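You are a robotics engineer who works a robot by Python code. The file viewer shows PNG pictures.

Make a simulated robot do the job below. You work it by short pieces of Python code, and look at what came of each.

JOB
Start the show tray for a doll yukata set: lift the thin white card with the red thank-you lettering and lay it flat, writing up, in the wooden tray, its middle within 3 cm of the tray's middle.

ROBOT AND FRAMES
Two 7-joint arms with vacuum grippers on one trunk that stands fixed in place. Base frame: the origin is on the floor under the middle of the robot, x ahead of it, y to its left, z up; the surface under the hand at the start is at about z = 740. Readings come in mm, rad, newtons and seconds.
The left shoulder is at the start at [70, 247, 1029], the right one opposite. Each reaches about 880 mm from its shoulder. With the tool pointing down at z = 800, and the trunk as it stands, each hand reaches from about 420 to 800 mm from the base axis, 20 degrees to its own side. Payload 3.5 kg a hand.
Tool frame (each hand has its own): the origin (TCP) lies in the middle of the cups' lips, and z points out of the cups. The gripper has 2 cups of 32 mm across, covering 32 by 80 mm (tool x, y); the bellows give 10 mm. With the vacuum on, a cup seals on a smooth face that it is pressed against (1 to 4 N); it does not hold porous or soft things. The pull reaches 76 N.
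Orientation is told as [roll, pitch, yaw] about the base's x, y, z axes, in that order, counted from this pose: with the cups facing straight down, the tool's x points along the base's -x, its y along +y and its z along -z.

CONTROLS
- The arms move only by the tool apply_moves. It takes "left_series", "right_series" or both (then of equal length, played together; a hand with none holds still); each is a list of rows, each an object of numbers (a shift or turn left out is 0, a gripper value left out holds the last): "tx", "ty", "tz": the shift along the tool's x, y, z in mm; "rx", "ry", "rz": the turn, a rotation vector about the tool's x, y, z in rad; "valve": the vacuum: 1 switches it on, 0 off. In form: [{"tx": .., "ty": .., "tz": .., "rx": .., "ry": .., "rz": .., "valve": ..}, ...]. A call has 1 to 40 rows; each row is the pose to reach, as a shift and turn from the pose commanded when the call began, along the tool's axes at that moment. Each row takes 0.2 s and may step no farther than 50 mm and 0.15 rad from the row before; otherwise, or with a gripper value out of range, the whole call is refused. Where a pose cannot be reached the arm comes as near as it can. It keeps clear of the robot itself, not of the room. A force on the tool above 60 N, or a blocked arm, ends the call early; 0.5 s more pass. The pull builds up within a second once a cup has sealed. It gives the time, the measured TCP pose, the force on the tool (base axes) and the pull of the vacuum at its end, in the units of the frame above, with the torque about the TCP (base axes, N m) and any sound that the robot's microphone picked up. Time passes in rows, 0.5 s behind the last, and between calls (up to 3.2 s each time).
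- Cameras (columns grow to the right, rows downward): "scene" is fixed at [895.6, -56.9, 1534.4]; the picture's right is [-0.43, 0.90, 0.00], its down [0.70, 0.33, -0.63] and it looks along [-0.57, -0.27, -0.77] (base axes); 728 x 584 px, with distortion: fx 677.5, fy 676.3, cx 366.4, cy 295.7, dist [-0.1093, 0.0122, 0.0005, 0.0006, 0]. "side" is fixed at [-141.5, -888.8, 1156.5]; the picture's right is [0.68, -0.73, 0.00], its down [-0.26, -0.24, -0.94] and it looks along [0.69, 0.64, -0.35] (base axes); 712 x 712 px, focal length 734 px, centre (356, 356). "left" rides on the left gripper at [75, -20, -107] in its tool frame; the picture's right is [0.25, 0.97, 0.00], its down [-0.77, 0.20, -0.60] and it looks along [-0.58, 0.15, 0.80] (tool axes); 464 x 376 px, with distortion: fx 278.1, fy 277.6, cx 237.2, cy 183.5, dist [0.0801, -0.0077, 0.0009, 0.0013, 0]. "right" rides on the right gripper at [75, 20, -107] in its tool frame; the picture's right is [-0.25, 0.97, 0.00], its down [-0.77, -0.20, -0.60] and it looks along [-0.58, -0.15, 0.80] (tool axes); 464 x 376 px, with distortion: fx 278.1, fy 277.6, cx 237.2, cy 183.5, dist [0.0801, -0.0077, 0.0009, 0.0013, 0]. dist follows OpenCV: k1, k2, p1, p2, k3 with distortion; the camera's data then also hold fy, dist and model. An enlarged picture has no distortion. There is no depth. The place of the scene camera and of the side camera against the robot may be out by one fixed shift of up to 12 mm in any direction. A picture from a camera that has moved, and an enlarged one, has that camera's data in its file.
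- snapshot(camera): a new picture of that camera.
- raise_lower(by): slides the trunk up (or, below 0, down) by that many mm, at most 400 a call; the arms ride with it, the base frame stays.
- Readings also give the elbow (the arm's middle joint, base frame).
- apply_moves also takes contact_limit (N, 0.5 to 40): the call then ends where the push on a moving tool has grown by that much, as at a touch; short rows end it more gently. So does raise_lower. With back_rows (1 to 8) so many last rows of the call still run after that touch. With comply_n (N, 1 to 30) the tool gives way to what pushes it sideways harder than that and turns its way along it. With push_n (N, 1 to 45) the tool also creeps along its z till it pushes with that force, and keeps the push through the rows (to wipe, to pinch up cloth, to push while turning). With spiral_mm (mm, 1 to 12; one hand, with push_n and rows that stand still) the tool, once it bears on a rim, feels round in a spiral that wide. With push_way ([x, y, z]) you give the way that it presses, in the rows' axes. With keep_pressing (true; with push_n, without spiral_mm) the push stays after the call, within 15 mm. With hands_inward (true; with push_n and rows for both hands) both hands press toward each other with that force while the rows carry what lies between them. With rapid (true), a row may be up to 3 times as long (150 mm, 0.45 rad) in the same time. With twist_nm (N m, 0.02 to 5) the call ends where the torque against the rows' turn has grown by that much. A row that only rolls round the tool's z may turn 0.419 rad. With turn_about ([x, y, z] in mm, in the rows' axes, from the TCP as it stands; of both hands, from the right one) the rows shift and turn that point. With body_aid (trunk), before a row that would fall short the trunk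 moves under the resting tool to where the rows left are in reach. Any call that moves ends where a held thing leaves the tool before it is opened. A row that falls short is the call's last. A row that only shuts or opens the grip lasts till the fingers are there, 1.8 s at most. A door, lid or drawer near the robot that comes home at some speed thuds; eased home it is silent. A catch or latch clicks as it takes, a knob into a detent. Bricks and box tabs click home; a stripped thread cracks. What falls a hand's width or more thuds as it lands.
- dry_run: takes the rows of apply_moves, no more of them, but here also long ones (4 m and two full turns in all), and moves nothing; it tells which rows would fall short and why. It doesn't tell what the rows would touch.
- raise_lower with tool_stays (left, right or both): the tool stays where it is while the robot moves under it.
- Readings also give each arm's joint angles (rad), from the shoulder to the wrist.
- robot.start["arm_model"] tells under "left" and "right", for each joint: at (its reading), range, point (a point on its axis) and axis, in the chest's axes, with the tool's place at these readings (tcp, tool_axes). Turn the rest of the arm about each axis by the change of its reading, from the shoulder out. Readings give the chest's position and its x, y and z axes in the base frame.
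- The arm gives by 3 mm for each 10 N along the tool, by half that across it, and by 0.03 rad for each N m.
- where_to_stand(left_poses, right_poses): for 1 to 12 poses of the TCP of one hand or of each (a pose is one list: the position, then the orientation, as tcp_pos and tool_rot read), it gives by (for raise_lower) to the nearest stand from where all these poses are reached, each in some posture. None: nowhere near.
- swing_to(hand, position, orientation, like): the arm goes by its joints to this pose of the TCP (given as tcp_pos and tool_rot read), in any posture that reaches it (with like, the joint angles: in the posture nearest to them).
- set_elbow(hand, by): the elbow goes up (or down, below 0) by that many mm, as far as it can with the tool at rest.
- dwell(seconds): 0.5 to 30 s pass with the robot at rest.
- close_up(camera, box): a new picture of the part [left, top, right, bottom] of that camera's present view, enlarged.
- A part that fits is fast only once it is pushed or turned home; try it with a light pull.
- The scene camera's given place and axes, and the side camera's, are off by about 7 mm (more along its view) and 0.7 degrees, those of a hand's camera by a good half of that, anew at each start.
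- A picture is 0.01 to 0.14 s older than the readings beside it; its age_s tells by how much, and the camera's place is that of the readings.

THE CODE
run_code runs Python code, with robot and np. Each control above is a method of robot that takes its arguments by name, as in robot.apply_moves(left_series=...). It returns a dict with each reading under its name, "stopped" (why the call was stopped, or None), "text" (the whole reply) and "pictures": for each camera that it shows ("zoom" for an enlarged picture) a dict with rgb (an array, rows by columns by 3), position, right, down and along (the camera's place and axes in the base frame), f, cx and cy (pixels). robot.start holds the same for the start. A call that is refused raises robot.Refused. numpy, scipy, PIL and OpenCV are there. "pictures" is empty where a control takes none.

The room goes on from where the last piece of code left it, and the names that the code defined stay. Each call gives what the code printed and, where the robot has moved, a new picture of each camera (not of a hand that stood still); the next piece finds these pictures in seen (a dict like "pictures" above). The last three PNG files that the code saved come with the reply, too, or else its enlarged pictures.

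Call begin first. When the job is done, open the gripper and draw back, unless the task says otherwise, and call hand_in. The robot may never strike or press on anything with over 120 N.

Request:
begin()

```text
The code runs in /workdir/runs/start0.
t: 0.0
left_tcp_pos: [454.5, -71.3, 971.5]
left_tool_rot: [-0.001, 0.0, 0.001]
left_force: [-0.3, 0.1, 1.6]
left_torque: [-0.02, 0.01, 0.02]
left_pull: 0.0
left_joint angles: [2.52, -0.162, 0.984, 1.606, 0.731, -0.906, 0.314]
left_elbow: [286.9, 163.2, 1300.8]
right_tcp_pos: [380.4, -472.9, 957.9]
right_tool_rot: [0.002, 0.0, -0.001]
right_force: [0.2, 0.5, -0.5]
right_torque: [-0.03, -0.02, 0.01]
right_pull: 0.0
right_joint angles: [2.827, 0.059, -0.745, 2.084, -0.237, -0.771, -0.564]
right_elbow: [200.0, -289.6, 1356.6]
trunk travel left (down, up): [-525.0, 315.0]
chest position: [-0.0, 0.4, 1029.2]
chest axes: [[1.0, 0.0002, -0.0001], [-0.0002, 1.0, 0.0002], [0.0001, -0.0002, 1.0]]
at 0 s; pictures: scene, right, left, side
```

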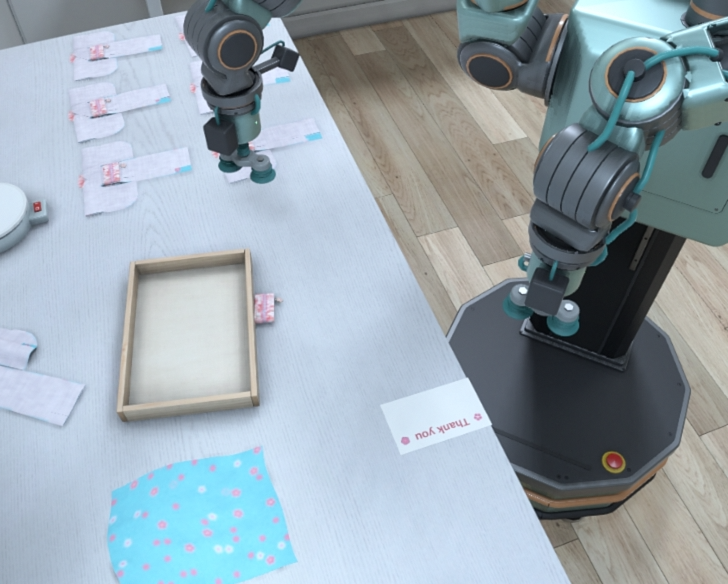

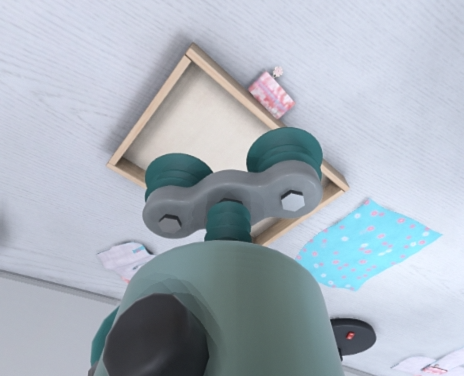

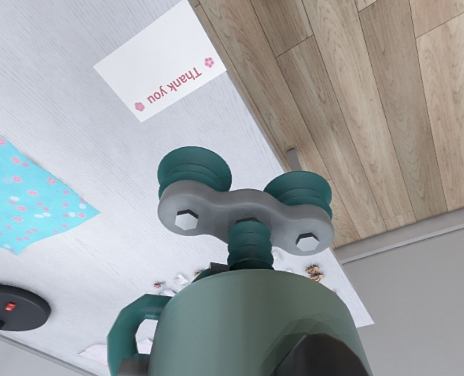

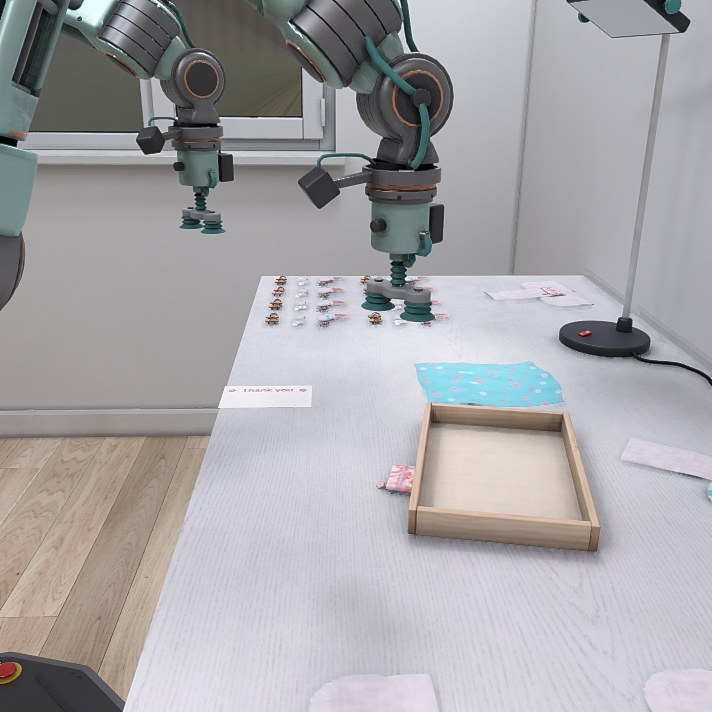

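```python
import cv2, numpy as np
from PIL import Image
print(robot.start.keys())
for k,v in robot.start['pictures'].items():
    print(k,{a:(b if a!='rgb' else b.shape) for a,b in v.items()})
print(robot.start['arm_model'])
r1=robot.close_up(camera='scene',box=[360,350,520,478])
r2=robot.close_up(camera='scene',box=[80,230,330,430])
r3=robot.close_up(camera='side',box=[200,340,340,450])
for i,r in enumerate([r1,r2,r3]):
    v=r['pictures']['zoom']
    print({a:(b if a!='rgb' else b.shape) for a,b in v.items()})
    Image.fromarray(v['rgb']).save(f'z{i}.png')
```

```text
dict_keys(['stopped', 'text', 't', 'left_tcp_pos', 'left_tool_rot', 'left_force', 'left_torque', 'left_pull', 'left_joint angles', 'left_elbow', 'right_tcp_pos', 'right_tool_rot', 'right_force', 'right_torque', 'right_pull', 'right_joint angles', 'right_elbow', 'trunk travel left (down, up)', 'chest position', 'chest axes', 'pictures', 'arm_model'])
scene {'position': array([ 895.6,  -56.9, 1534.4]), 'right': array([-0.4275,  0.904 ,  0.    ]), 'down': array([ 0.699 ,  0.3305, -0.6341]), 'along': array([-0.5733, -0.2711, -0.7732]), 'f': 677.5, 'cx': 366.4, 'cy': 295.7, 'fy': 676.3, 'dist': array([-0.1093,  0.0122,  0.0005,  0.0006,  0.    ]), 'model': 'radial', 'age_s': 0.033, 'rgb': (584, 728, 3)}
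right {'position': array([ 307. , -454.4, 1065. ]), 'right': array([ 2.530e-01,  9.675e-01, -4.000e-04]), 'down': array([ 0.7705, -0.2012,  0.6048]), 'along': array([ 0.585 , -0.1534, -0.7964]), 'f': 278.1, 'cx': 237.2, 'cy': 183.5, 'fy': 277.6, 'dist': array([ 0.0801, -0.0077,  0.0009,  0.0013,  0.    ]), 'model': 'radial', 'age_s': 0.027, 'rgb': (376, 464, 3)}
left {'position': array([ 378.5,  -90. , 1078.4]), 'right': array([-2.526e-01,  9.676e-01, -2.000e-04]), 'down': array([0.7707, 0.2013, 0.6046]), 'along': array([ 0.5849,  0.1524, -0.7966]), 'f': 278.1, 'cx': 237.2, 'cy': 183.5, 'fy': 277.6, 'dist': array([ 0.0801, -0.0077,  0.0009,  0.0013,  0.    ]), 'model': 'radial', 'age_s': 0.042, 'rgb': (376, 464, 3)}
side {'position': array([-141.5, -888.8, 1156.5]), 'right': array([ 0.6788, -0.7343,  0.    ]), 'down': array([-0.2583, -0.2388, -0.9361]), 'along': array([ 0.6874,  0.6354, -0.3518]), 'f': 734.2, 'cx': 356.0, 'cy': 356.0, 'age_s': 0.041, 'rgb': (712, 712, 3)}
{'left': {'at': [2.51991, -0.16266, 0.98402, 1.60535, 0.73094, -0.90565, 0.31364], 'range': [[-1.15192, 2.96706], [-0.40143, 2.56563], [-2.56563, 2.56563], [0.03491, 2.51327], [-1.46608, 1.46608], [-2.00713, 2.00713], [-3.00197, 3.00197]], 'point': [[69.9, 174.4, 0.1], [69.9, 246.9, 0.0], [131.4, 229.5, 86.0], [286.7, 163.5, 273.2], [394.9, -51.3, 180.1], [453.1, -70.1, 132.1], [453.1, -70.2, 77.1]], 'axis': [[0.0, -1.0, 0.0002], [-0.813, 0.0001, 0.5823], [-0.5746, 0.1619, -0.8023], [0.7293, 0.5462, -0.4121], [0.5871, -0.1902, 0.7869], [-0.3084, -0.9513, 0.0002], [-0.0001, 0.0002, 1.0]], 'slides': [False, False, False, False, False, False, False], 'tcp': [453.1, -70.2, -57.9], 'tool_axes': [[-1.0, -0.0002, -0.0001], [-0.0002, 1.0, -0.0002], [0.0001, -0.0002, -1.0]]}, 'right': {'at': [2.82831, 0.05864, -0.74595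, 2.08445, -0.23719, -0.77144, -0.56444], 'range': [[-1.15192, 2.96706], [-0.40143, 2.56563], [-2.56563, 2.56563], [0.03491, 2.51327], [-1.46608, 1.46608], [-2.00713, 2.00713], [-3.00197, 3.00197]], 'point': [[69.9, -174.0, 0.1], [69.9, -246.5, 0.1], [102.8, -252.8, 101.9], [201.1, -288.5, 331.2], [334.3, -444.1, 174.5], [380.1, -473.1, 118.8], [380.1, -473.1, 63.8]], 'axis': [[0.0, -1.0, 0.0002], [0.9513, -0.0001, -0.3081], [0.3076, -0.0584, 0.9497], [0.6589, 0.7332, -0.1683], [-0.6052, 0.3838, -0.6974], [-0.5354, -0.8446, -0.0001], [0.0004, -0.0001, -1.0]], 'slides': [False, False, False, False, False, False, False], 'tcp': [380.2, -473.2, -71.2], 'tool_axes': [[-1.0, 0.0006, -0.0004], [0.0006, 1.0, -0.0001], [0.0004, -0.0001, -1.0]]}}
{'position': array([ 895.6,  -56.9, 1534.4]), 'right': array([-0.4275,  0.904 ,  0.    ]), 'down': array([ 0.699 ,  0.3305, -0.6341]), 'along': array([-0.5733, -0.2711, -0.7732]), 'f': 3015.8, 'cx': 32.1, 'cy': -242.5, 'age_s': 0.033, 'rgb': (581, 728, 3)}
{'position': array([ 895.6,  -56.9, 1534.4]), 'right': array([-0.4275,  0.904 ,  0.    ]), 'down': array([ 0.699 ,  0.3305, -0.6341]), 'along': array([-0.5733, -0.2711, -0.7732]), 'f': 1917.0, 'cx': 831.0, 'cy': 190.7, 'age_s': 0.033, 'rgb': (581, 728, 3)}
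{'position': array([-141.5, -888.8, 1156.5]), 'right': array([ 0.6788, -0.7343,  0.    ]), 'down': array([-0.2583, -0.2388, -0.9361]), 'along': array([ 0.6874,  0.6354, -0.3518]), 'f': 3733.9, 'cx': 793.4, 'cy': 157.7, 'age_s': 0.041, 'rgb': (712, 712, 3)}
at 0 s; pictures: z0.png, z1.png, z2.png
```

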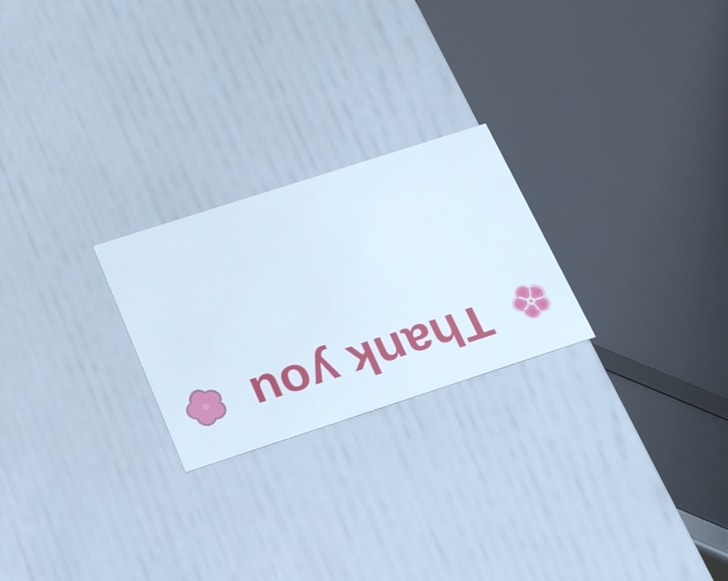

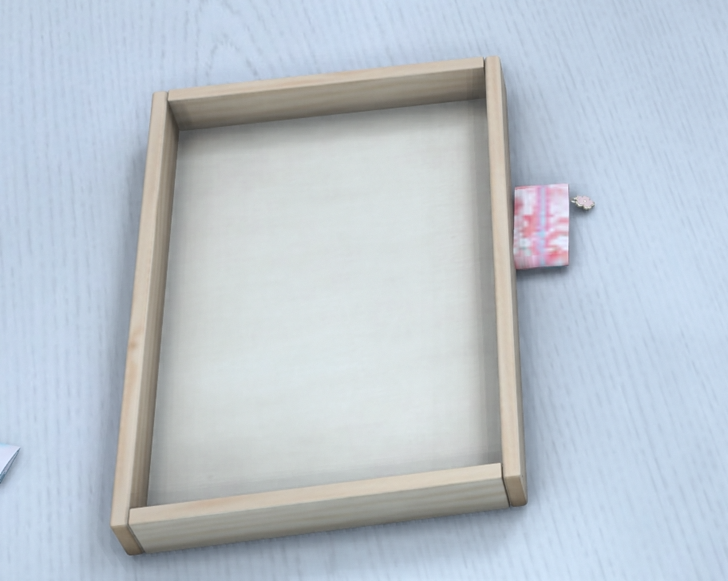

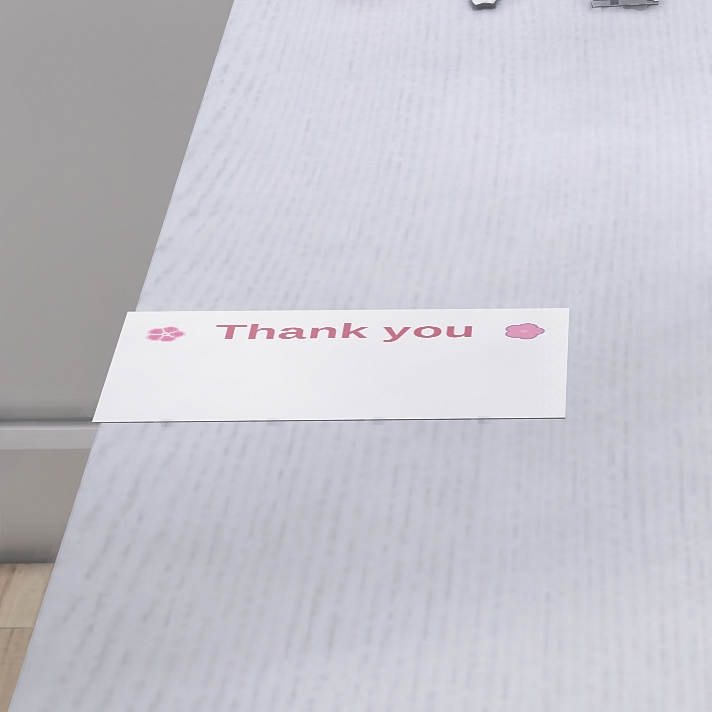

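```python
def ray(cam,u,v):
    if 'dist' in cam and cam.get('dist') is not None:
        K=np.array([[cam['f'],0,cam['cx']],[0,cam.get('fy',cam['f']),cam['cy']],[0,0,1]])
        x,y=cv2.undistortPoints(np.array([[[u,v]]],float),K,np.array(cam['dist'],float))[0,0]
    else:
        x=(u-cam['cx'])/cam['f']; y=(v-cam['cy'])/cam['f']
    d=cam['along']+x*cam['right']+y*cam['down']
    return np.array(cam['position'],float),d/np.linalg.norm(d)
def onz(cam,u,v,z):
    p,d=ray(cam,u,v); return p+d*(z-p[2])/d[2]
def tri(rays):
    A=np.zeros((3,3));b=np.zeros(3)
    for p,d in rays:
        M=np.eye(3)-np.outer(d,d);A+=M;b+=M@p
    X=np.linalg.solve(A,b)
    return X,[round(float(np.linalg.norm(np.cross(X-p,d))),1) for p,d in rays]
def proj(cam,X):
    X=np.array(X,float)-cam['position']
    x=X@cam['right']/(X@cam['along']);y=X@cam['down']/(X@cam['along'])
    if 'dist' in cam:
        k1,k2,p1,p2,k3=cam['dist'];r2=x*x+y*y;s=1+k1*r2+k2*r2*r2
        x,y=x*s+2*p1*x*y+p2*(r2+2*x*x),y*s+p1*(r2+2*y*y)+2*p2*x*y
    return np.array([cam['cx']+cam['f']*x,cam['cy']+cam.get('fy',cam['f'])*y])
np.set_printoptions(precision=2,suppress=True)
S=robot.start['pictures']
zs=r1['pictures']['zoom'];zd=r3['pictures']['zoom'];zt=r2['pictures']['zoom']
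# corners: A near-edge far(text side), B inner text side, C inner blank side, D edge blank side
cs=[(595,337),(186,471),(94,246),(486,124)]
cd=[(128,312),(569,308),(566,418),(92,422)]
cl=[(226,70),(141,122),(94,67),(186,0)]
for a,b,c in zip(cs,cd,cl):
    print(tri([ray(zs,*a),ray(zd,*b),ray(S['left'],*c)]), onz(zs,*a,740),onz(zd,*b,740),onz(S['left'],*c,740))
r4=robot.close_up(camera='side',box=[370,380,620,570]);Image.fromarray(r4['pictures']['zoom']['rgb']).save('z0.png')
r5=robot.close_up(camera='left',box=[70,0,250,140]);Image.fromarray(r5['pictures']['zoom']['rgb']).save('z1.png')
r6=robot.close_up(camera='right',box=[90,30,370,260]);Image.fromarray(r6['pictures']['zoom']['rgb']).save('z2.png')
```

```text
(array([453.04, -85.74, 751.3 ]), [11.0, 10.3, 15.2]) [435.16 -91.39 740.  ] [451.29 -82.02 740.  ] [470.69 -79.48 740.  ]
(array([ 540.63, -174.49,  751.16]), [10.7, 10.5, 15.0]) [ 525.82 -183.2   740.  ] [ 538.84 -172.41  740.  ] [ 561.52 -171.14  740.  ]
(array([ 488.57, -227.06,  750.02]), [13.1, 10.0, 16.2]) [ 470.38 -237.39  740.  ] [ 485.71 -226.22  740.  ] [ 507.3  -224.29  740.  ]
(array([ 400.76, -137.9 ,  750.17]), [13.8, 9.8, 16.8]) [ 379.22 -145.54  740.  ] [ 398.08 -135.19  740.  ] [ 417.46 -132.78  740.  ]
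at 0 s; pictures: z0.png, z1.png, z2.png
```

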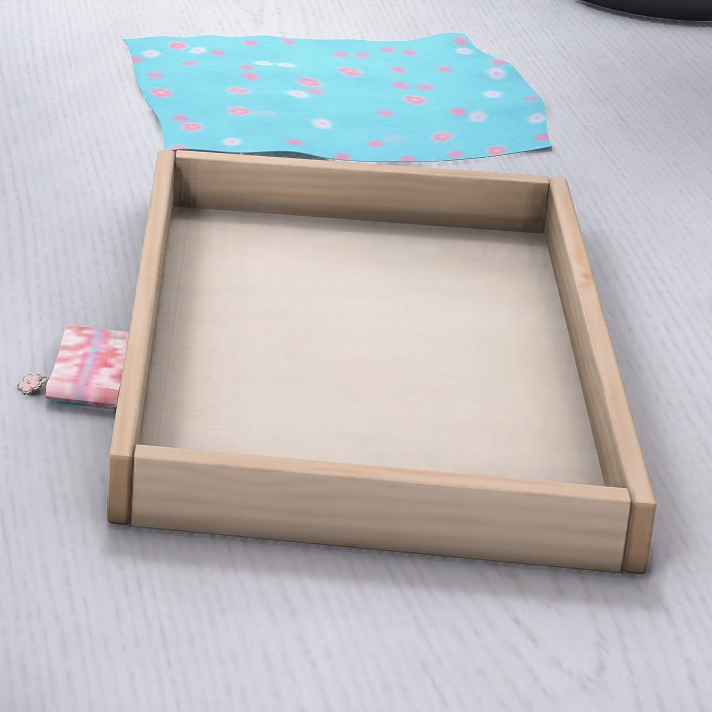

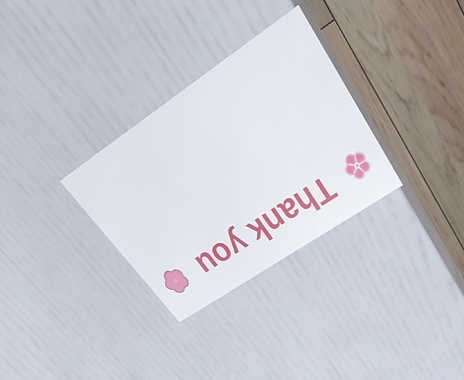

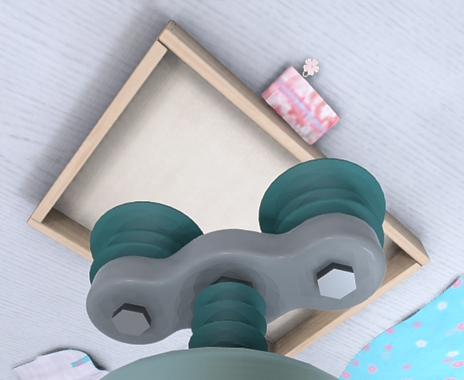

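```python
zd2=r4['pictures']['zoom'];zl=r5['pictures']['zoom'];zr=r6['pictures']['zoom']
# tray outer top corners: 
ts=[(499,57),(153,93),(111,526),(522,474)]
td=[(109,456),(656,503),(565,178),(159,150)]
tr=[(172,20),(27,221),None,(430,263)]
for a,b,c in zip(ts,td,tr):
    R=[ray(zt,*a),ray(zd2,*b)]+([ray(zr,*c)] if c else [])
    print(tri(R),onz(zt,*a,775),onz(zd2,*b,775),onz(zr,*c,775) if c else None)
for c in [(402,185),(180,322),(60,180),(300,4)]:
    print(onz(zl,*c,740))
print(robot.where_to_stand(right_poses=[[505,-152,740,0,0,0.785],[505,-152,850,0,0,0.785],[540,-420,745,0,0,0.785],[540,-420,745,0,0,-0.785]])['text'])
```

```text
(array([ 339.42, -513.83,  780.21]), [10.2, 8.6, 11.9]) [ 324.71 -526.42  775.  ] [ 332.7  -517.95  775.  ] [ 349.8  -507.72  775.  ]
(array([ 439.06, -662.09,  780.32]), [11.3, 9.3, 11.7]) [ 426.43 -679.76  775.  ] [ 430.28 -663.97  775.  ] [ 450.92 -658.57  775.  ]
(array([ 643.63, -526.71,  774.45]), [5.4, 5.4]) [ 646.1  -531.74  775.  ] [ 636.11 -524.61  775.  ] None
(array([ 549.87, -374.77,  780.59]), [3.1, 9.3, 9.5]) [ 544.25 -379.24  775.  ] [ 540.76 -378.3   775.  ] [ 567.54 -369.75  775.  ]
[470.56 -79.03 740.  ]
[ 562.05 -170.68  740.  ]
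[ 506.61 -225.48  740.  ]
[ 414.98 -132.74  740.  ]
by: 0.0
at 0 s; pictures: scene, side
```

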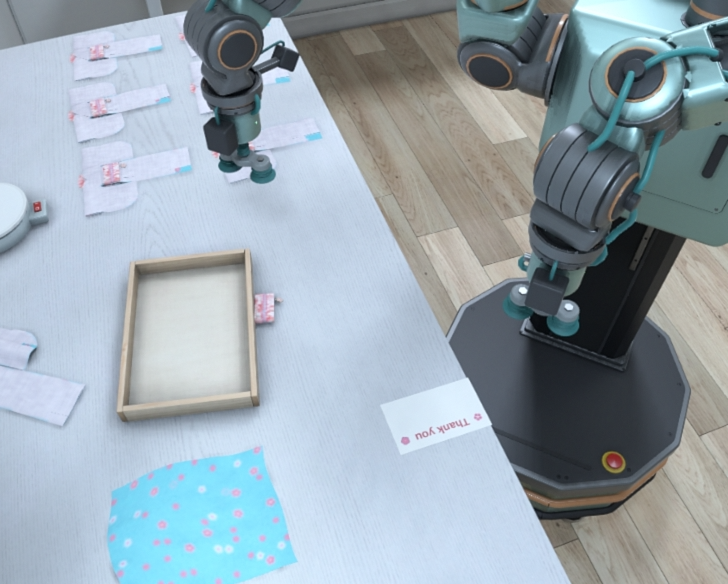

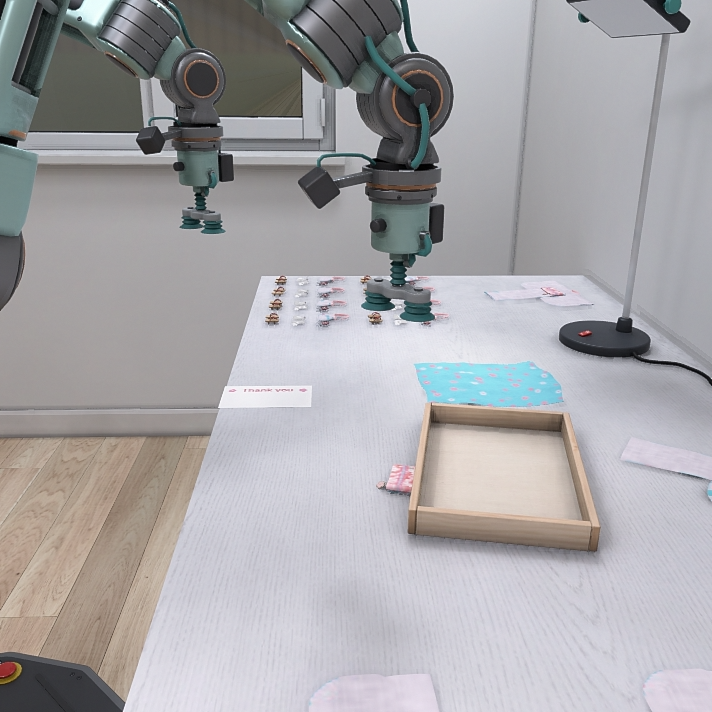

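```python
from scipy.spatial.transform import Rotation as Rot
R0=np.diag([-1.,1,-1])
def Rm(rpy): return Rot.from_euler('xyz',rpy).as_matrix()@R0
cmd={'left':[np.array(robot.start['left_tcp_pos'],float),Rm([0,0,0])],'right':[np.array(robot.start['right_tcp_pos'],float),Rm([0,0,0])]}
def rows_to(hand,pos,rpy,step=30,astep=0.1,valve=None):
    p0,Ra=cmd[hand];Rb=Rm(rpy)
    d=Ra.T@(np.array(pos,float)-p0);rv=Rot.from_matrix(Ra.T@Rb).as_rotvec()
    n=int(max(1,np.ceil(np.linalg.norm(d)/step),np.ceil(np.linalg.norm(rv)/astep)))
    rows=[]
    for i in range(1,n+1):
        s=i/n
        r=dict(zip(['tx','ty','tz','rx','ry','rz'],[float(x) for x in np.r_[d*s,rv*s]]))
        if valve is not None:r['valve']=valve
        rows.append(r)
    return rows
def show(r,hand):
    print(r['t'],r['stopped'],{k:r[k] for k in r if k.startswith(hand)})
def go(hand,pos,rpy,step=30,astep=0.1,valve=None,**kw):
    rows=rows_to(hand,pos,rpy,step,astep,valve)
    r=robot.apply_moves(**{hand+'_series':rows},**kw)
    if r['stopped']: cmd[hand]=[np.array(r[hand+'_tcp_pos'],float),Rm(r[hand+'_tool_rot'])]
    else: cmd[hand]=[np.array(pos,float),Rm(rpy)]
    show(r,hand)
    return r
print('lamp',onz(S['side'],605,340,750))
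print(robot.dry_run(left_series=rows_to('left',[430,230,975],[0,0,0]))['text'])
r=go('left',[400,-130,930],[0,0,0])
print(r['text'])
L1=robot.snapshot(camera='left')['pictures']['left']
Image.fromarray(L1['rgb']).save('z0.png')
```

```text
lamp [ 990.96 -408.49  750.  ]
every row is in reach
1.6 None {'left_tcp_pos': [397.9, -130.5, 931.0], 'left_tool_rot': [0.001, 0.0, 0.001], 'left_force': [-0.5, 0.2, 0.1], 'left_torque': [0.03, 0.0, 0.04], 'left_pull': 0.1, 'left_joint angles': [2.407, -0.257, 1.185, 1.616, 0.876, -0.771, 0.424], 'left_elbow': [306.4, 130.2, 1273.3], "left joints allow a turn about the tool's z of": [0.349, -2.793]}
t: 1.6
left_tcp_pos: [397.9, -130.5, 931.0]
left_tool_rot: [0.001, 0.0, 0.001]
left_force: [-0.5, 0.2, 0.1]
left_torque: [0.03, 0.0, 0.04]
left_pull: 0.1
left_joint angles: [2.407, -0.257, 1.185, 1.616, 0.876, -0.771, 0.424]
left_elbow: [306.4, 130.2, 1273.3]
right_tcp_pos: [380.5, -473.1, 957.6]
right_tool_rot: [0.002, 0.0, -0.001]
right_force: [0.7, 0.5, 0.6]
right_torque: [0.02, 0.03, -0.02]
right_pull: 0.1
right_joint angles: [2.827, 0.059, -0.745, 2.084, -0.237, -0.771, -0.564]
right_elbow: [200.0, -289.6, 1356.6]
left joints allow a turn about the tool's z of: [0.349, -2.793]
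trunk travel left (down, up): [-525.0, 315.0]
chest position: [-0.0, 0.4, 1028.8]
chest axes: [[1.0, 0.0, -0.0001], [0.0, 1.0, 0.0002], [0.0001, -0.0002, 1.0]]
at 2 s; pictures: scene, left, side, z0.png
```

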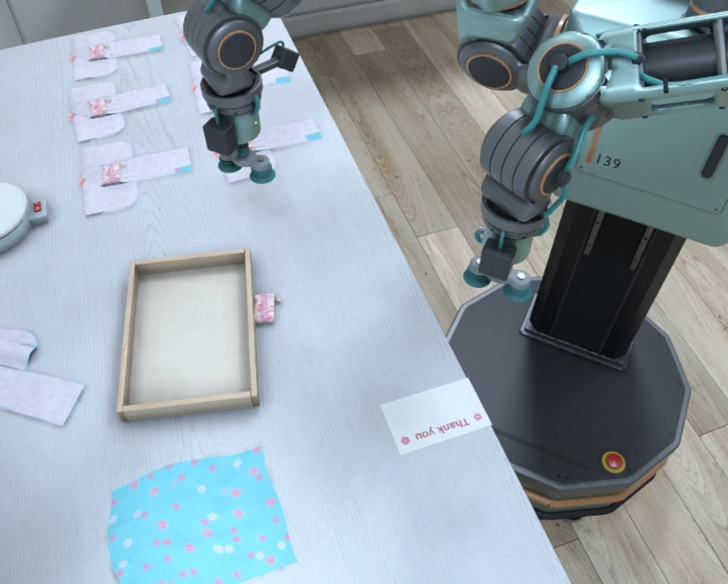

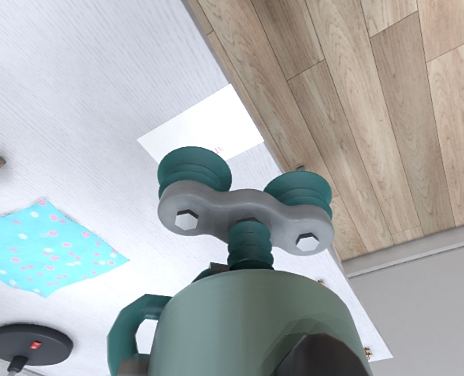

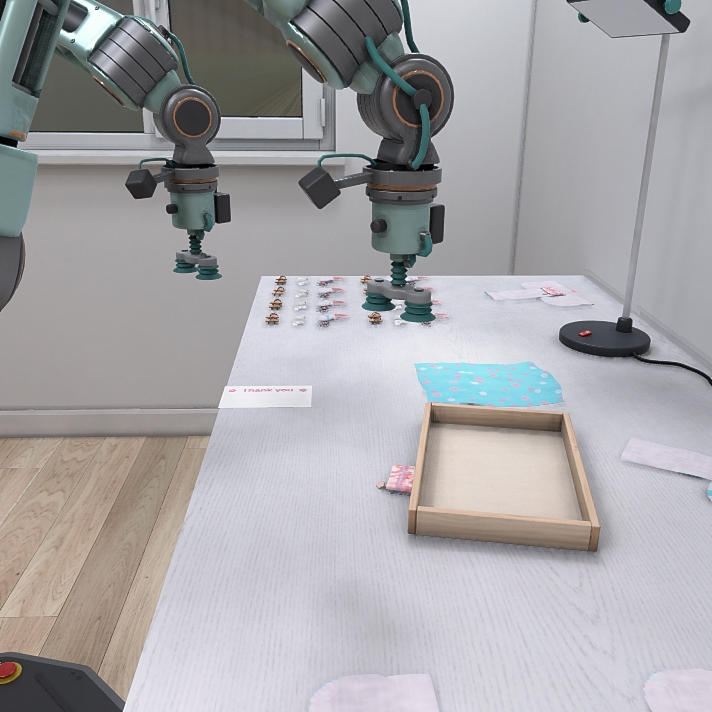

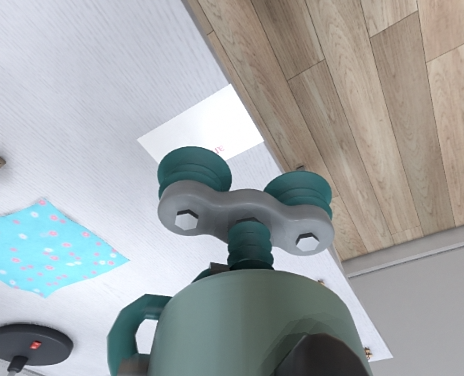

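```python
for a,b in [((402,185),(264,141.5)),((60,180),(137,139.5)),((300,4),(230.5,84))]:
    print(tri([ray(zl,*a),ray(L1,*b)]),onz(L1,*b,740))
r=go('left',[440,230,980],[0,0,0])
rows=rows_to('right',[500,-165,900],[0,0,0.785])
print(robot.dry_run(right_series=rows)['text'])
```

```text
(array([466.73, -79.6 , 754.47]), [0.1, 0.1]) [474.1  -76.18 740.  ]
(array([ 501.22, -219.79,  754.37]), [0.1, 0.1]) [ 510.24 -223.46  740.  ]
(array([ 414.09, -131.68,  752.11]), [0.6, 0.6]) [ 418.35 -131.43  740.  ]
4.8 None {'left_tcp_pos': [438.6, 229.5, 979.6], 'left_tool_rot': [-0.002, 0.0, 0.001], 'left_force': [-0.3, -0.1, 0.2], 'left_torque': [-0.01, -0.02, -0.01], 'left_pull': 0.0, 'left_joint angles': [2.67, 0.541, 0.775, 2.073, 1.047, -0.731, -0.218], 'left_elbow': [236.2, 409.5, 1301.1], "left joints allow a turn about the tool's z of": [2.793, -3.142]}
every row is in reach
at 5 s; pictures: scene, left, side
```

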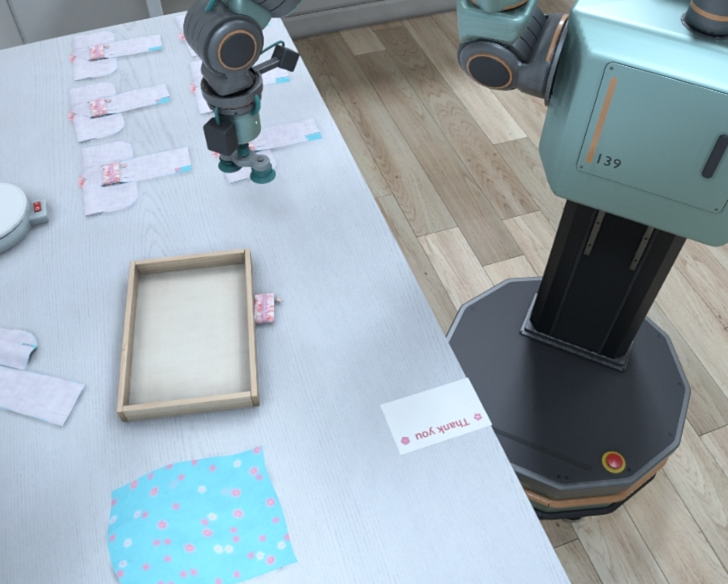

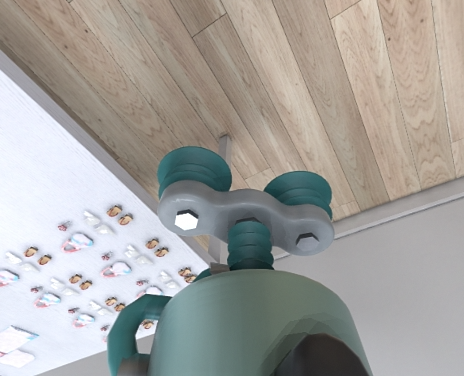

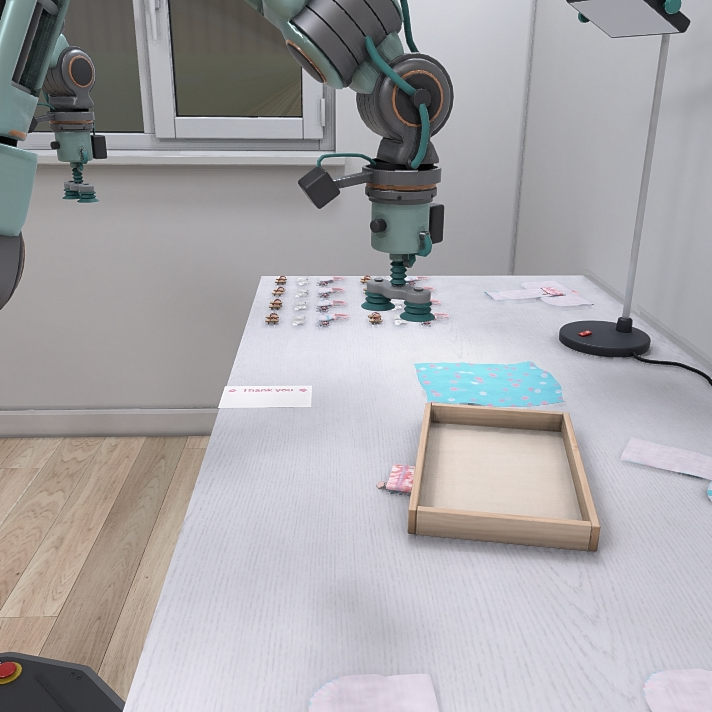

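```python
r=go('right',[540,-500,1000],[0,0,0])
T1=robot.snapshot(camera='right')['pictures']['right']
def save(cam,name,s=2):
    im=Image.fromarray(cam['rgb']);im.resize((im.width*s,im.height*s),Image.BICUBIC).save(name)
save(T1,'z0.png')
```

```text
6.5 None {'right_tcp_pos': [539.9, -501.5, 998.8], 'right_tool_rot': [0.002, 0.005, -0.003], 'right_force': [0.4, 0.8, -0.3], 'right_torque': [-0.03, -0.02, 0.01], 'right_pull': 0.0, 'right_joint angles': [2.588, 0.22, -0.532, 1.447, -0.237, -1.105, -0.347], 'right_elbow': [273.3, -341.4, 1309.8], "right joints allow a turn about the tool's z of": [4.363, -3.316]}
at 6 s; pictures: scene, right, side, z0.png
```

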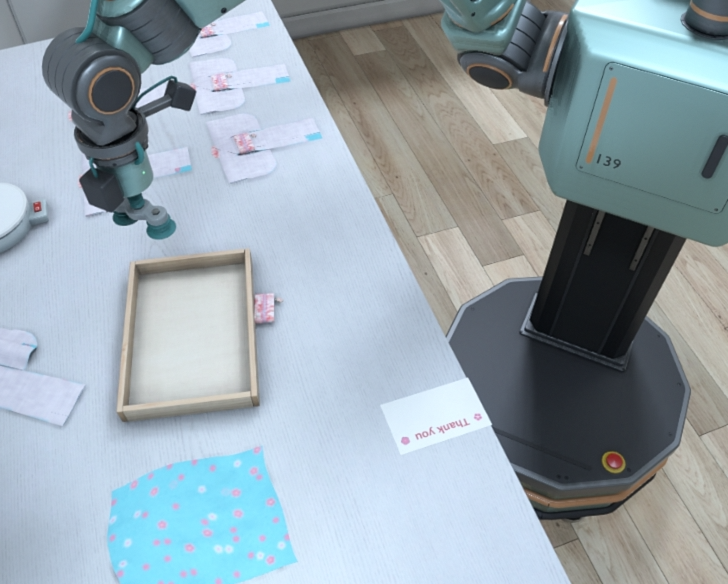

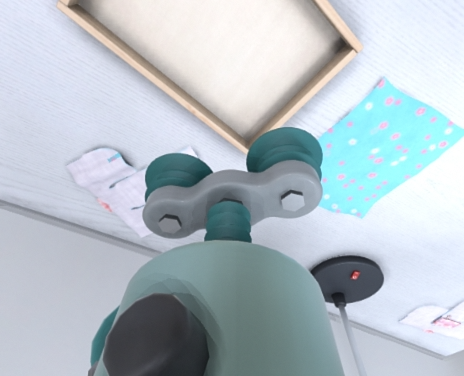

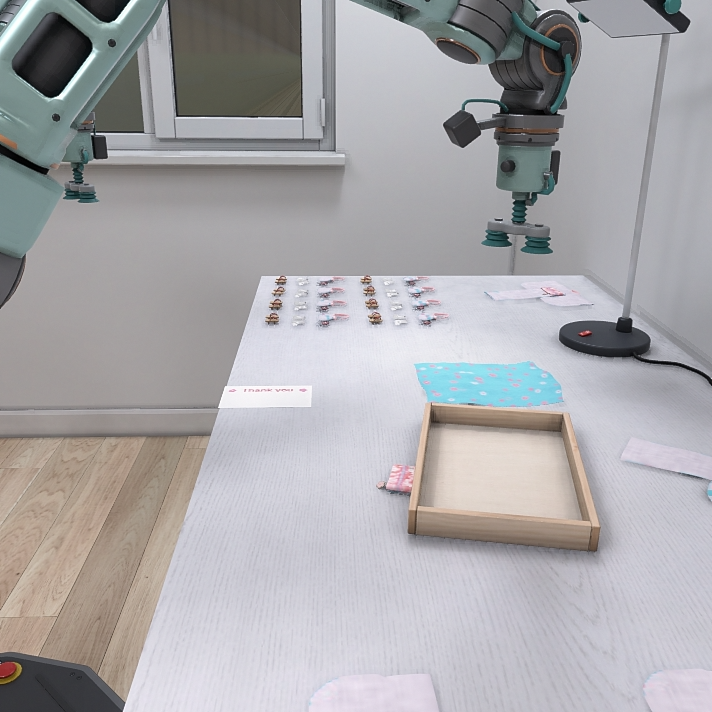

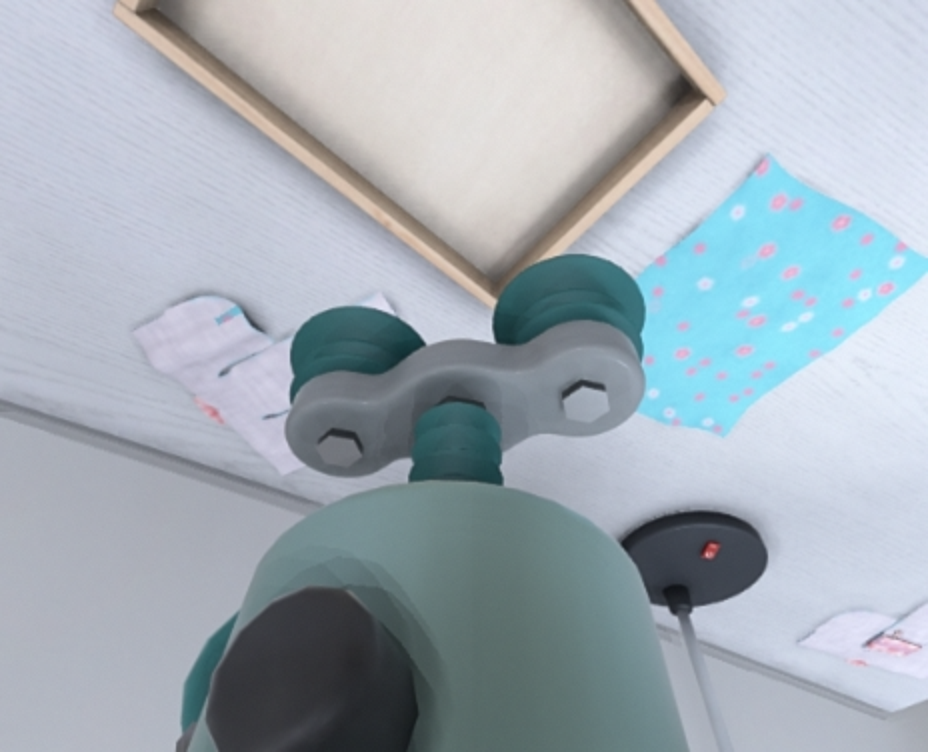

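```python
print(tri([ray(zr,27,221),ray(T1,56.5,5)]))
print(tri([ray(zr,430,263),ray(T1,362.5,48.5)]))
for z in (775,785):
    print(z,onz(T1,56.5,5,z),onz(T1,362.5,48.5,z),onz(T1,246.5,154,z),onz(zr,172,20,z),onz(zr,27,221,z),onz(zr,430,263,z))
r=go('right',[480,-470,930],[0,0,0])
T2=robot.snapshot(camera='right')['pictures']['right'];save(T2,'z0.png')
r=go('right',[515,-120,900],[0,0,0.785])
C1=robot.snapshot(camera='right')['pictures']['right'];save(C1,'z1.png')
```

```text
(array([ 453.06, -662.07,  770.66]), [0.4, 0.4])
(array([ 567.47, -370.31,  774.84]), [0.6, 0.6])
775 [ 453.13 -660.15  775.  ] [ 567.32 -370.98  775.  ] [ 661.82 -520.65  775.  ] [ 349.8  -507.72  775.  ] [ 450.92 -658.57  775.  ] [ 567.54 -369.75  775.  ]
785 [ 453.54 -654.79  785.  ] [ 564.27 -374.35  785.  ] [ 655.93 -519.5   785.  ] [ 348.32 -505.88  785.  ] [ 445.96 -651.53  785.  ] [ 558.55 -372.67  785.  ]
7.7 None {'right_tcp_pos': [481.0, -470.4, 929.5], 'right_tool_rot': [0.001, -0.002, 0.0], 'right_force': [-0.6, 0.6, 0.4], 'right_torque': [-0.03, 0.02, 0.02], 'right_pull': 0.1, 'right_joint angles': [2.63, 0.147, -0.571, 1.81, -0.232, -0.81, -0.398], 'right_elbow': [262.5, -316.6, 1323.9], "right joints allow a turn about the tool's z of": [3.84, -2.967]}
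10.6 None {'right_tcp_pos': [516.2, -119.1, 899.6], 'right_tool_rot': [-0.005, 0.002, 0.781], 'right_force': [0.6, 0.1, 0.1], 'right_torque': [-0.03, 0.0, 0.03], 'right_pull': 0.1, 'right_joint angles': [2.615, -0.215, 0.154, 1.845, -0.138, -0.735, -0.447], 'right_elbow': [272.9, -165.7, 1314.5], "right joints allow a turn about the tool's z of": [3.84, -0.524]}
at 11 s; pictures: scene, right, side, z0.png, z1.png
```

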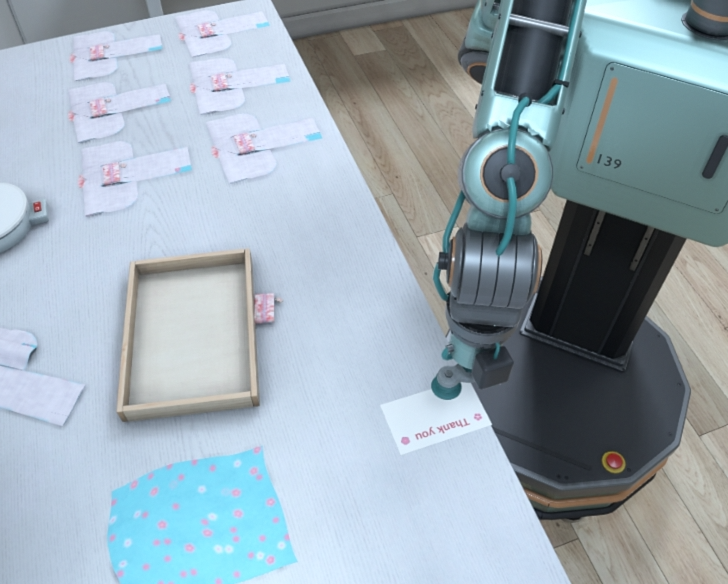

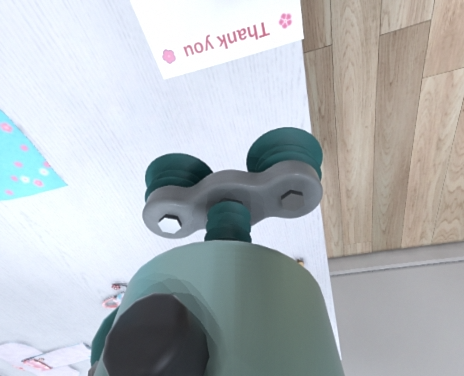

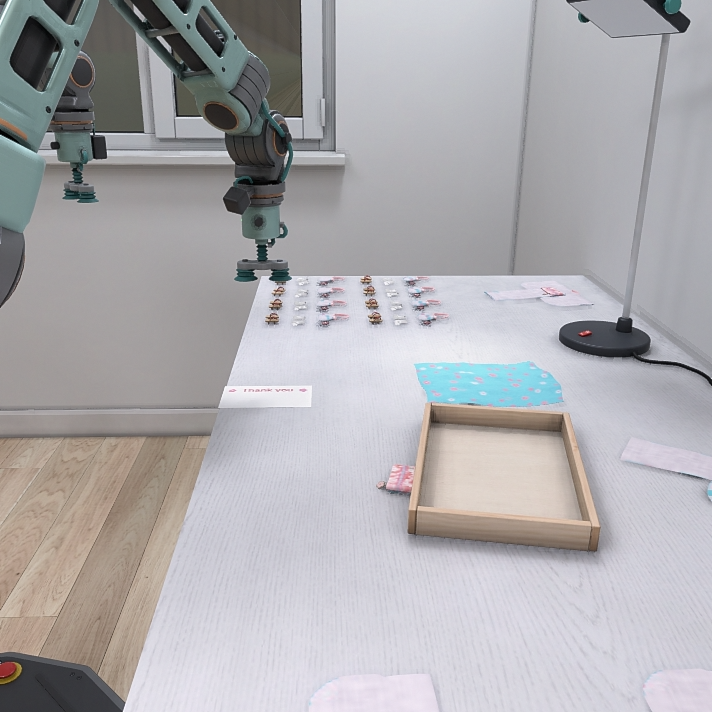

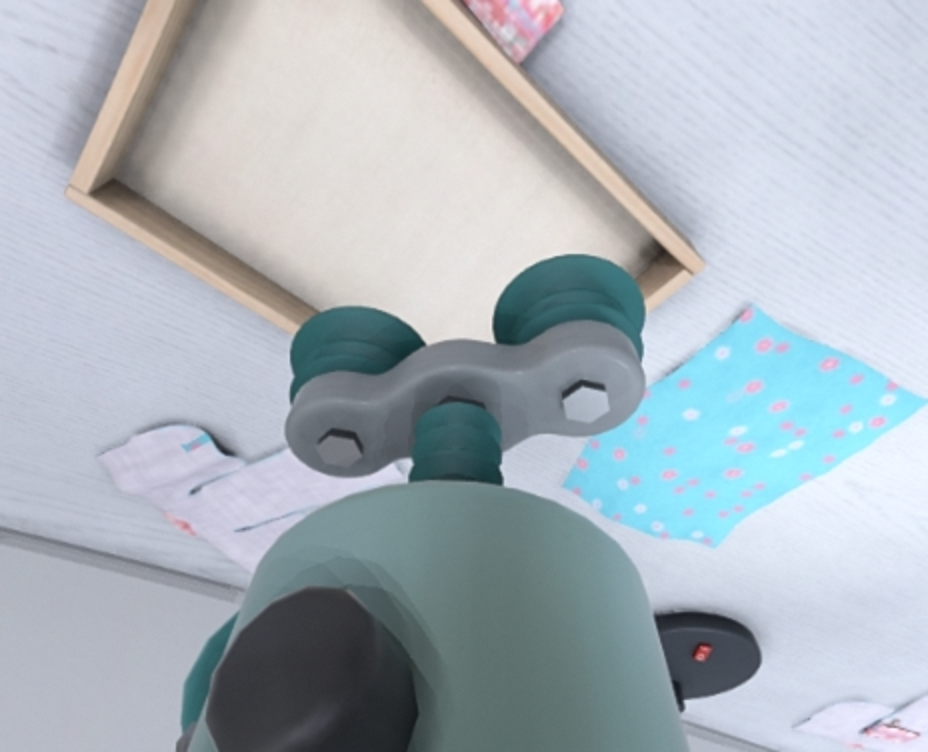

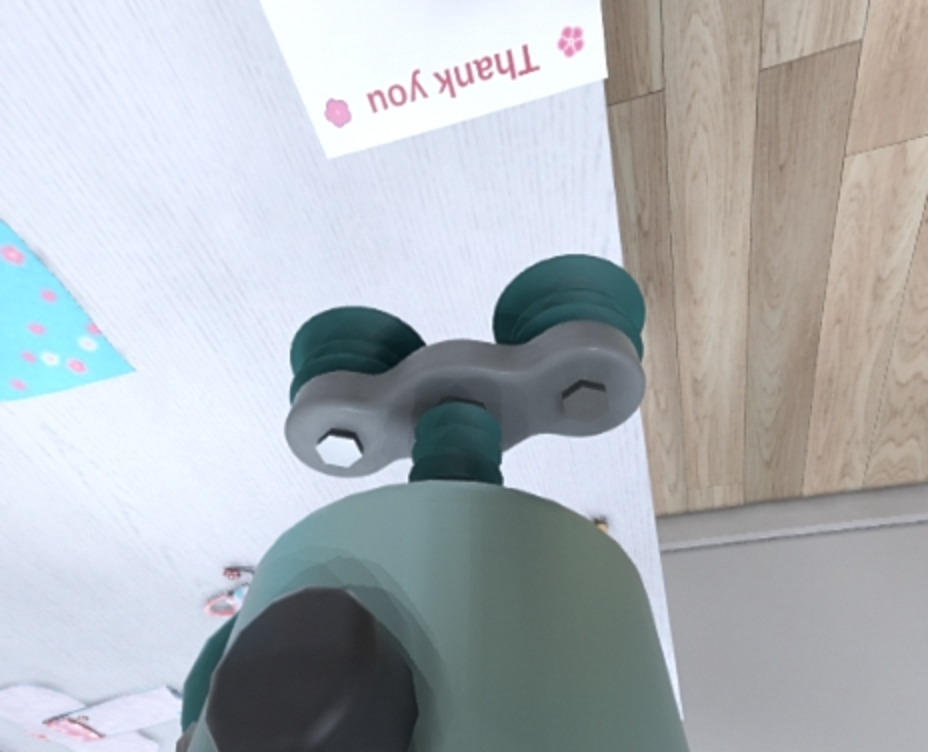

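```python
print(tri([ray(zr,27,221),ray(T1,56.5,5),ray(T2,32.5,96)]))
print(tri([ray(zr,430,263),ray(T1,362.5,48.5),ray(T2,352,133)]))
for z in (740,750): print(onz(C1,303.5,38.5,z),onz(C1,163.5,79,z))
r=go('right',[486,-152,830],[0,0,0.785])
C2=robot.snapshot(camera='right')['pictures']['right'];save(C2,'z1.png')
```

```text
(array([ 453.29, -662.2 ,  770.06]), [0.2, 0.6, 0.5])
(array([ 567.06, -370.38,  774.19]), [1.1, 0.6, 1.3])
[462.53 -87.58 740.  ] [ 553.48 -178.92  740.  ]
[462.01 -90.26 750.  ] [ 549.56 -178.18  750.  ]
11.7 None {'right_tcp_pos': [486.0, -153.9, 829.7], 'right_tool_rot': [-0.001, -0.003, 0.781], 'right_force': [-0.7, 0.3, 0.4], 'right_torque': [0.0, -0.01, 0.02], 'right_pull': 0.1, 'right_joint angles': [2.522, -0.173, 0.134, 2.0, -0.068, -0.501, -0.536], 'right_elbow': [302.8, -179.4, 1297.4], "right joints allow a turn about the tool's z of": [3.84, -1.047]}
at 12 s; pictures: scene, right, side, z1.png
```

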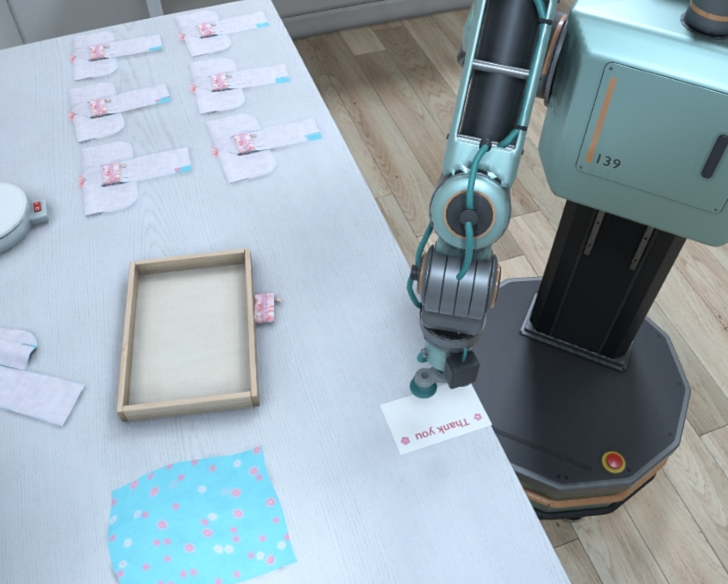

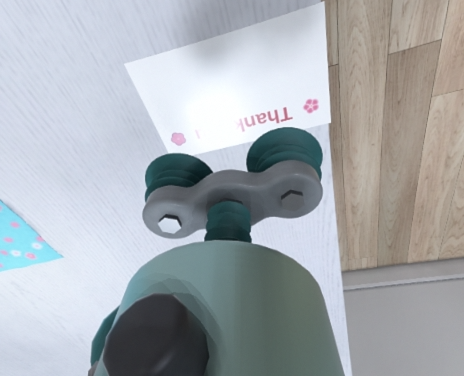

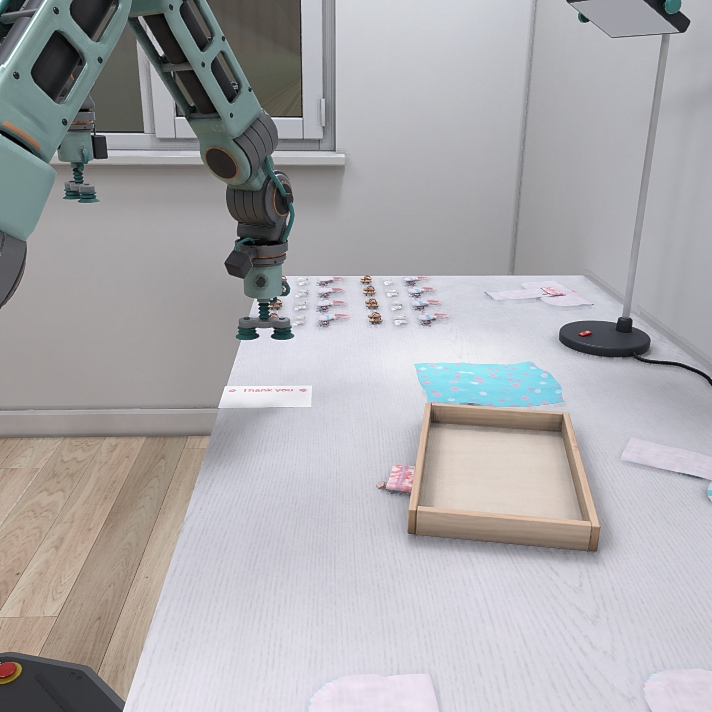

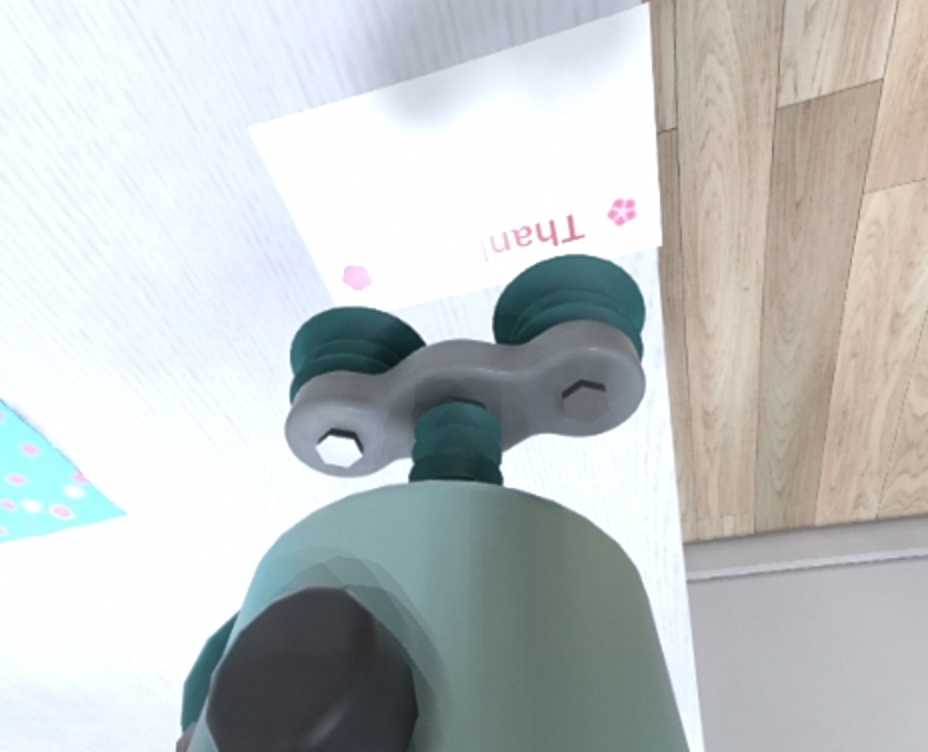

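```python
print(tri([ray(C1,303.5,38.5),ray(C2,331,122.5)]))
print(tri([ray(C1,285.5,20.5),ray(C2,311,105.5)]))
print(tri([ray(C1,168.5,56),ray(C2,178,138.5)]))
for z in (738,742,746,750):
    A,Cc,D=onz(C2,331,122.5,z),onz(C2,124,63.5,z),onz(C2,324,1.5,z)
    print(z,A,Cc,D,'mid',(A+Cc)/2,np.linalg.norm(A-D),np.linalg.norm(Cc-D),np.degrees(np.arctan2(*(D-Cc)[1::-1])))
# where are the cups' lips, as per camera model
p=np.array(r['right_tcp_pos']);R=Rm(r['right_tool_rot'])
im=cv2.resize(C2['rgb'],None,fx=2,fy=2,interpolation=cv2.INTER_CUBIC)
for s in (-24,24):
    for a in np.linspace(0,2*np.pi,40):
        u=proj(C2,p+R@np.array([16*np.cos(a),s+16*np.sin(a),0]))*2+0.5
        cv2.circle(im,tuple(int(x) for x in u),1,(255,0,0),-1)
Image.fromarray(im).save('z0.png')
```

```text
(array([461.77, -89.61, 748.4 ]), [0.4, 0.4])
(array([ 459.  , -109.83,  747.7 ]), [0.3, 0.3])
(array([ 530.19, -180.67,  746.36]), [0.9, 0.9])
738 [463.8  -83.74 738.  ] [ 500.83 -231.21  738.  ] [ 408.87 -139.33  738.  ] mid [ 482.32 -157.47  738.  ] 78.15525639953702 129.99464288758466 135.02465059030015
742 [462.9  -85.91 742.  ] [ 499.18 -230.41  742.  ] [ 409.08 -140.39  742.  ] mid [ 481.04 -158.16  742.  ] 76.5787509754415 127.37246148793598 135.02465059030015
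746 [462.   -88.09 746.  ] [ 497.53 -229.61  746.  ] [ 409.29 -141.44  746.  ] mid [ 479.77 -158.85  746.  ] 75.0022455513459 124.75028008828724 135.02465059030013
750 [461.1  -90.26 750.  ] [ 495.89 -228.81  750.  ] [ 409.49 -142.49  750.  ] mid [ 478.49 -159.54  750.  ] 73.42574012725036 122.12809868863857 135.02465059030018
at 12 s; pictures: z0.png
```

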